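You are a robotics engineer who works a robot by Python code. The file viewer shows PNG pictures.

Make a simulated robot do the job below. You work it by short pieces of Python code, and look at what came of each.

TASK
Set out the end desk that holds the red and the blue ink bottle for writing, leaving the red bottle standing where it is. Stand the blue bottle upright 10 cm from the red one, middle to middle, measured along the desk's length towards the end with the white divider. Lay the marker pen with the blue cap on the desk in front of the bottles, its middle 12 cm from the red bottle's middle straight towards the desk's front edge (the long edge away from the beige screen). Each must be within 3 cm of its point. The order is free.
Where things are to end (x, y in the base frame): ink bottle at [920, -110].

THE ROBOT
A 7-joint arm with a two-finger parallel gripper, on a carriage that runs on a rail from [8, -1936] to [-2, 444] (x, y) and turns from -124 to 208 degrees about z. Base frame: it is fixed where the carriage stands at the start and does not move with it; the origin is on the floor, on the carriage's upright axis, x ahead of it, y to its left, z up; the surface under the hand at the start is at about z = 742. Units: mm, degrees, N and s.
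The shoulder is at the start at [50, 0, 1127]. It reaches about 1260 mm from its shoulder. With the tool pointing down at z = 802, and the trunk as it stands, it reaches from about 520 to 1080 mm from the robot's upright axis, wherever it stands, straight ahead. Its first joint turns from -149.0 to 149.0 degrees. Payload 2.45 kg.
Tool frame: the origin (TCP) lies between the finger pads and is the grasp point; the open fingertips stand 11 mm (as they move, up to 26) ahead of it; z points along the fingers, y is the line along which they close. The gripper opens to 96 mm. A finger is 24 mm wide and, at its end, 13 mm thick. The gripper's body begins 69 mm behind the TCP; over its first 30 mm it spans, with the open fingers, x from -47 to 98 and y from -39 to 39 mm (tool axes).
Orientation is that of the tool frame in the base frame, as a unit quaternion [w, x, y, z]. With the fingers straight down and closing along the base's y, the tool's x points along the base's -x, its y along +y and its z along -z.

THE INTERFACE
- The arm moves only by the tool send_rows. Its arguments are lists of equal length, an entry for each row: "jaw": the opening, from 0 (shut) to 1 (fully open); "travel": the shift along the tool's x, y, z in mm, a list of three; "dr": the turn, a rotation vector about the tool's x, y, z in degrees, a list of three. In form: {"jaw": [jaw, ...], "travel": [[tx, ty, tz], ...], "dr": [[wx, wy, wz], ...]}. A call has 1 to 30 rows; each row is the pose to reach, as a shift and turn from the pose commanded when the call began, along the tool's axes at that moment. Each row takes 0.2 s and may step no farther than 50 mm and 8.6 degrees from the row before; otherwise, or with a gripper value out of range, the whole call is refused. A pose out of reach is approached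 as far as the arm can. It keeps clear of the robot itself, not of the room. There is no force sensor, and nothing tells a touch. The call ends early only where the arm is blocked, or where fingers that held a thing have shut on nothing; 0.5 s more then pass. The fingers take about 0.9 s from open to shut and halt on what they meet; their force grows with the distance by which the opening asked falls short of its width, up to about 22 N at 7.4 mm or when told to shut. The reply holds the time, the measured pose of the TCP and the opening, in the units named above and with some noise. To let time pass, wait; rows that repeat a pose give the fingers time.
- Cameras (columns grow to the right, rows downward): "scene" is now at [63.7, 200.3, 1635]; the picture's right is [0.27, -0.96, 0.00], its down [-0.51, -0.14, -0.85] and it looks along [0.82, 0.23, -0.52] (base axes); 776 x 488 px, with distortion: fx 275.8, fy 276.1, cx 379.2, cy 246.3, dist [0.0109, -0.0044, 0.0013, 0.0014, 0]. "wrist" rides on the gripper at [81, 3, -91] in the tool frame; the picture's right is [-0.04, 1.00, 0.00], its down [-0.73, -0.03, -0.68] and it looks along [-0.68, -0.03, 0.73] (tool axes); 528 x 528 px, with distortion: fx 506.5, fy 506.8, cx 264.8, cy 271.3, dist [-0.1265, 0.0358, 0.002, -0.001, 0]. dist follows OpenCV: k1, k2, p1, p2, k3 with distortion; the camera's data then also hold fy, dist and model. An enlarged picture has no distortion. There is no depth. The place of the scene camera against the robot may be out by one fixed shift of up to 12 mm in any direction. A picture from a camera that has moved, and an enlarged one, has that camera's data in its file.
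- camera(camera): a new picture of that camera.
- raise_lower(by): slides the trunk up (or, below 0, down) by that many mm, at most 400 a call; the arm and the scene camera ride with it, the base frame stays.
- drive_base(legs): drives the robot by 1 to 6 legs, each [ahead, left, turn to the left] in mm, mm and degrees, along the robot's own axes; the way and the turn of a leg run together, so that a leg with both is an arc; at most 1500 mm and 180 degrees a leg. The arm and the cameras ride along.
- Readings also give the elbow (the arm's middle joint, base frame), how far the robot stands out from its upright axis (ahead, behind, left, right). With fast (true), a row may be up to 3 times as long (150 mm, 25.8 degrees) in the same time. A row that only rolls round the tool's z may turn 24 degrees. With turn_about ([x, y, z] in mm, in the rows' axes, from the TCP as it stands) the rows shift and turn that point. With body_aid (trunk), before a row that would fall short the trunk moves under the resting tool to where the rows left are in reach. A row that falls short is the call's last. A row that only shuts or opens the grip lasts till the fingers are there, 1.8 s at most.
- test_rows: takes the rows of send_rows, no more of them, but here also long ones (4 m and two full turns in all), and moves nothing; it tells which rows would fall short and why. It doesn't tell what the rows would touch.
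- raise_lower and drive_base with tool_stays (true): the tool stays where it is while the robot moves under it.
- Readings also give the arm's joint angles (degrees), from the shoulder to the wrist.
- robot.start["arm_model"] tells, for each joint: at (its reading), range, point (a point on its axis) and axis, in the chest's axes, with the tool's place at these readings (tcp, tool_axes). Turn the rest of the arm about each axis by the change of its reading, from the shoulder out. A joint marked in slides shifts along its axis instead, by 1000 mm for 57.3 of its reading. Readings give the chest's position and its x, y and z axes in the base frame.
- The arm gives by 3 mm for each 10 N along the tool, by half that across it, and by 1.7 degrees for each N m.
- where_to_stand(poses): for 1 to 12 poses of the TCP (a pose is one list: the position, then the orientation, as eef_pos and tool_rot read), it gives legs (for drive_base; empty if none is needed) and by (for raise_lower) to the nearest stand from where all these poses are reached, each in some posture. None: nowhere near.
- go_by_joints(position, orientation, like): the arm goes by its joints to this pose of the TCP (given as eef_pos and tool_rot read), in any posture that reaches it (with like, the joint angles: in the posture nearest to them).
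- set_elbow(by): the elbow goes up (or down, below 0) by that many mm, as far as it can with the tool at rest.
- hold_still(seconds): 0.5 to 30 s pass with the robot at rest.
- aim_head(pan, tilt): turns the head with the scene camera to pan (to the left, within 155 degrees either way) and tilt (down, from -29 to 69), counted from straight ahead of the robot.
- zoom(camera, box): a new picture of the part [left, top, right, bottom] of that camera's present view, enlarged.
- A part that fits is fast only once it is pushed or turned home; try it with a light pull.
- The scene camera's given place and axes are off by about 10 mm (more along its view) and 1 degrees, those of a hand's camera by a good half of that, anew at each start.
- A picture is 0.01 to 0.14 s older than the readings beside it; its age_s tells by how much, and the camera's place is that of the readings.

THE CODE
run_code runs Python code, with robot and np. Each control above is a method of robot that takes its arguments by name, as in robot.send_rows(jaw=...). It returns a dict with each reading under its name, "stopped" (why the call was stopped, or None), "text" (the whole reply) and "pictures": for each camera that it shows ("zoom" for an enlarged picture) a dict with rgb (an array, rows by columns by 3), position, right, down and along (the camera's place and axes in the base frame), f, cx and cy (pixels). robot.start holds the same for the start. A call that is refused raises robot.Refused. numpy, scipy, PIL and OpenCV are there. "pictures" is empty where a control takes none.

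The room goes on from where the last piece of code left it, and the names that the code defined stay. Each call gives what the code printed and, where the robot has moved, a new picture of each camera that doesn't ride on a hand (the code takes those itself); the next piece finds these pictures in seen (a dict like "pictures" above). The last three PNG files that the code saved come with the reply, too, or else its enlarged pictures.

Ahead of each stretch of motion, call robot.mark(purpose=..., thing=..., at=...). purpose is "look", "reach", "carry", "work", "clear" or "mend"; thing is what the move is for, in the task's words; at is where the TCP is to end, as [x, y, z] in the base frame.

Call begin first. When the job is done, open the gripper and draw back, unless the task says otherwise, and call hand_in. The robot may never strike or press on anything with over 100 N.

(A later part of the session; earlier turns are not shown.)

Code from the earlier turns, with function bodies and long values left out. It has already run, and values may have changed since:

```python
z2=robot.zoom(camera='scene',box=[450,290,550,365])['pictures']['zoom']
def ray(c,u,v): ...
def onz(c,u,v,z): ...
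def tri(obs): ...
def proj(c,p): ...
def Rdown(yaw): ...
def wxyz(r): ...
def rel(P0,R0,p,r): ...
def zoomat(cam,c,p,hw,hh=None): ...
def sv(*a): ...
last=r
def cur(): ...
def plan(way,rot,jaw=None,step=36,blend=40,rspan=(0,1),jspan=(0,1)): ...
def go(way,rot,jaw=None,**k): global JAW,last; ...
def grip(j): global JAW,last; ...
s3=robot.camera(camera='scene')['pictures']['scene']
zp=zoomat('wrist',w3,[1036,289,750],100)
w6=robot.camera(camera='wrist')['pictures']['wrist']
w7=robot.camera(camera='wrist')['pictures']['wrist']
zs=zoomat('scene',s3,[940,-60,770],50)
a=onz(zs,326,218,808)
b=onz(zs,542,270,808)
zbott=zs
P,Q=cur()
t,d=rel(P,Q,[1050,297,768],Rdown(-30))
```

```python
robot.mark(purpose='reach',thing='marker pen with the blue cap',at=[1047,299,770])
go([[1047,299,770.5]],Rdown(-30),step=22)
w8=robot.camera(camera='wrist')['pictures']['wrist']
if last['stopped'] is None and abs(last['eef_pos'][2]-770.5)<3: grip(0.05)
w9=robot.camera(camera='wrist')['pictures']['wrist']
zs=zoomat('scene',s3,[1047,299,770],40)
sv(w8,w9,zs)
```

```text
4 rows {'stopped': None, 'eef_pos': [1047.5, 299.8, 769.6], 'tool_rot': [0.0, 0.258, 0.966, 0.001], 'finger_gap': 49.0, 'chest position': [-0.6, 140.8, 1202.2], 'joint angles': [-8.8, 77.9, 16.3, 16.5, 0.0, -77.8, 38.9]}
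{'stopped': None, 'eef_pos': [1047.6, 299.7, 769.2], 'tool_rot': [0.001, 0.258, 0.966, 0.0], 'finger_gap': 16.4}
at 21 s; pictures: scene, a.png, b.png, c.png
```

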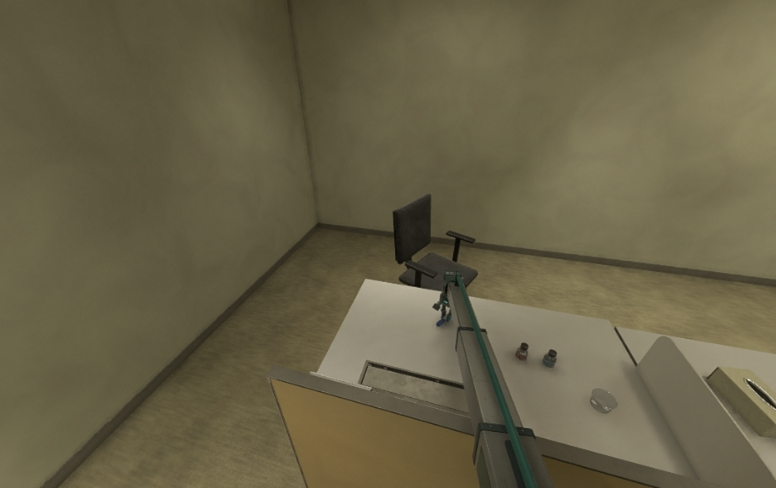

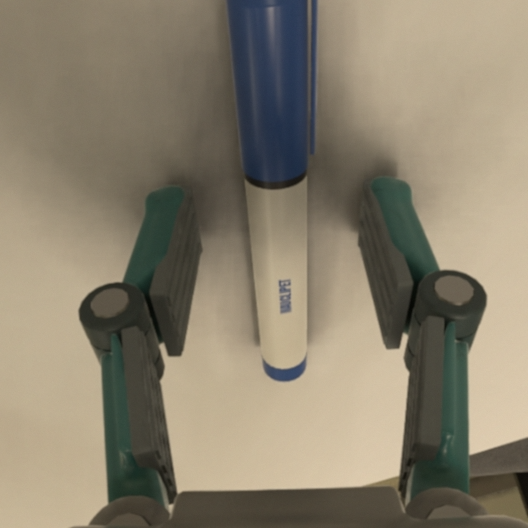

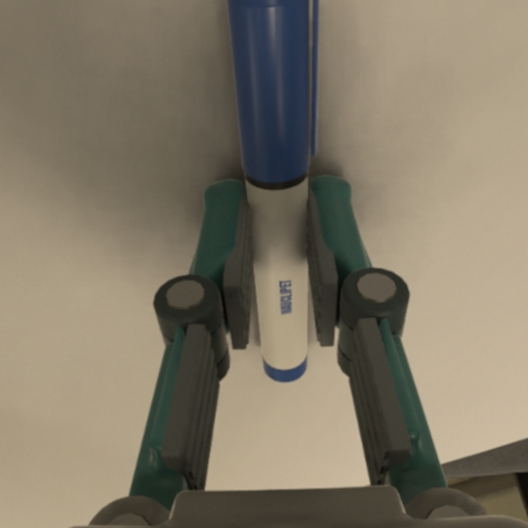

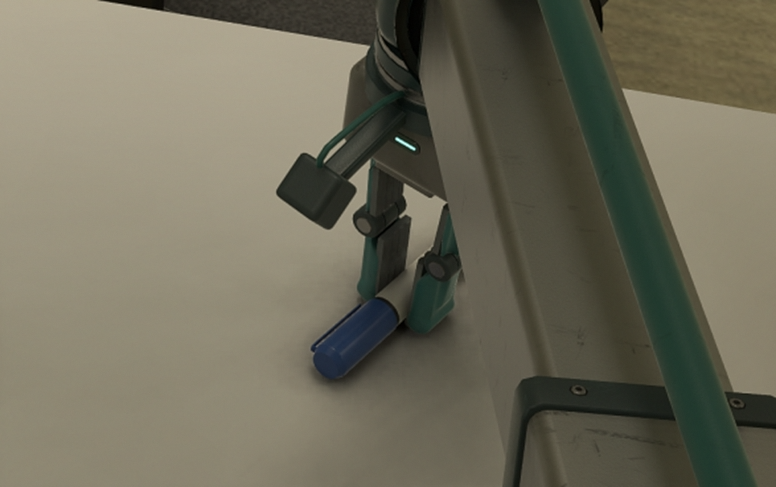

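```python
robot.mark(purpose='carry',thing='marker pen with the blue cap',at=[1041,-10,769])
P,_=cur()
way=[[P[0],P[1],825],[1041,-10,825],[1041,-10,769]]
rows,_=plan(way,Rdown(-90),step=30,blend=35,rspan=(0.1,0.85))
t=robot.test_rows(**rows)['text'];print(t)
if 'every row' in t: go(way,Rdown(-90),step=30,blend=35,rspan=(0.1,0.85))
w10=robot.camera(camera='wrist')['pictures']['wrist']
zs=zoomat('scene',s3,[1000,-20,770],50)
sv(w10,zs)
```

```text
every row is in reach
16 rows {'stopped': None, 'eef_pos': [1040.4, -10.5, 770.2], 'tool_rot': [0.0, 0.707, 0.707, 0.001], 'finger_gap': 16.4, 'chest position': [-0.7, 140.8, 1202.2], 'joint angles': [8.8, 77.8, 16.1, 16.2, 0.1, -77.7, 81.3]}
at 25 s; pictures: scene, a.png, b.png
```

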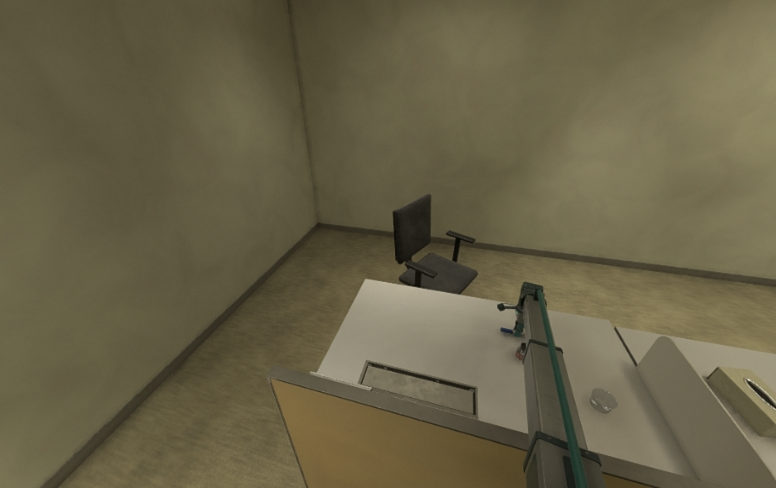

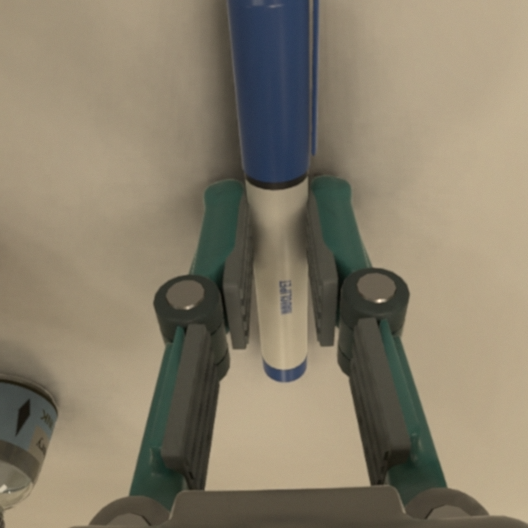

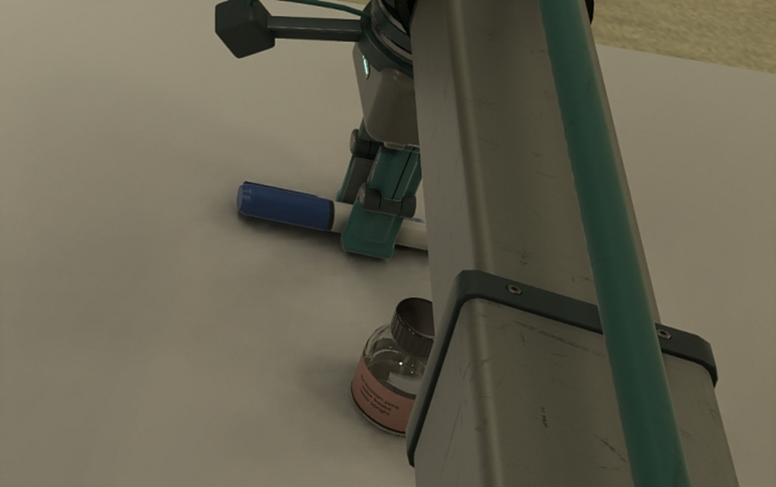

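```python
robot.mark(purpose='clear',thing='marker pen with the blue cap',at=[960,150,950])
grip(0.5)
P,_=cur()
go([[P[0],P[1],870],[960,150,950]],Rdown(-90),jaw=1.0,step=38,blend=40,jspan=(0.25,0.9))
w11=robot.camera(camera='wrist')['pictures']['wrist']
zf=zoomat('scene',s3,[985,-40,770],50)
sv(w11,zf)
```

```text
{'stopped': None, 'eef_pos': [1040.3, -10.7, 767.6], 'tool_rot': [0.0, 0.707, 0.707, 0.001], 'finger_gap': 47.8}
11 rows {'stopped': None, 'eef_pos': [959.0, 148.6, 950.6], 'tool_rot': [-0.001, 0.708, 0.707, 0.0], 'finger_gap': 95.6, 'chest position': [-0.6, 140.8, 1202.2], 'joint angles': [-0.4, 87.8, 12.9, 13.0, 0.0, -87.9, 90.6]}
at 28 s; pictures: scene, a.png, b.png
```

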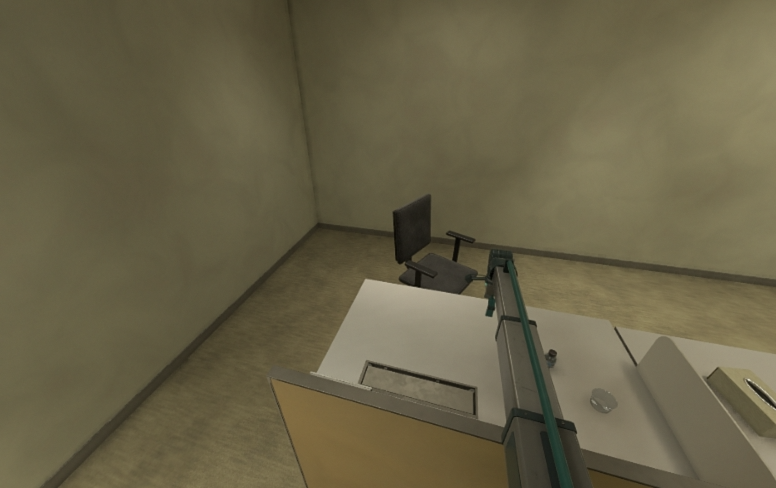

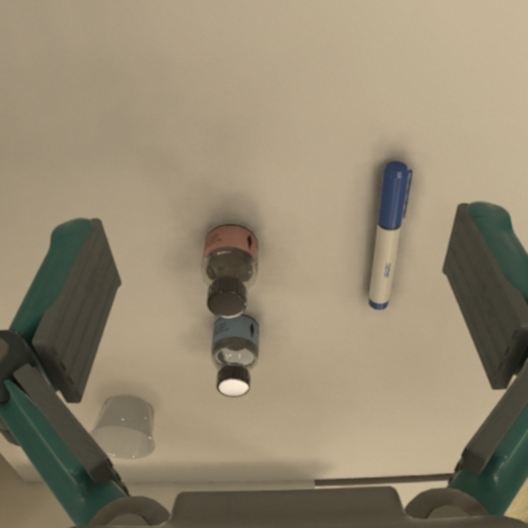

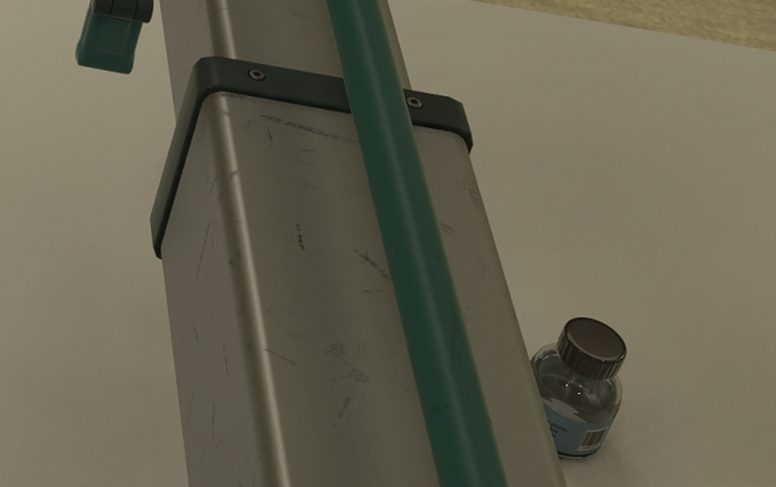

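```python
red=onz(w11,226,302,803);blue=onz(w11,233,387,803);pen=(onz(w11,396,168,746)+onz(w11,378,301,746))/2
print(red,blue,pen,'blue-red',blue-red,'pen-red',pen-red)
print('red first/now (scene)',onz(z2,325,222,808),onz(zbott,326,218,808))
w12=robot.camera(camera='wrist')['pictures']['wrist'];sv(w12)
```

```text
[926.2 -16.1 803. ] [ 922.6 -116.2  803. ] [1044.6  -14.5  746. ] blue-red [  -3.6 -100.     0. ] pen-red [118.4   1.6 -57. ]
red first/now (scene) [915.8 -13.3 808. ] [916.7 -13.8 808. ]
at 28 s; pictures: a.png
```

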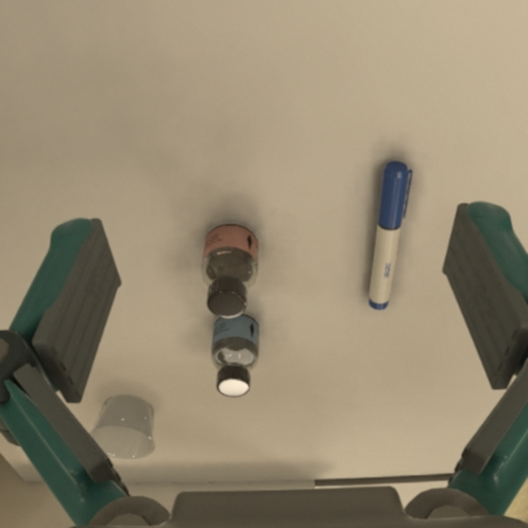

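Request:
hand_in()

```text
Handed in.
```

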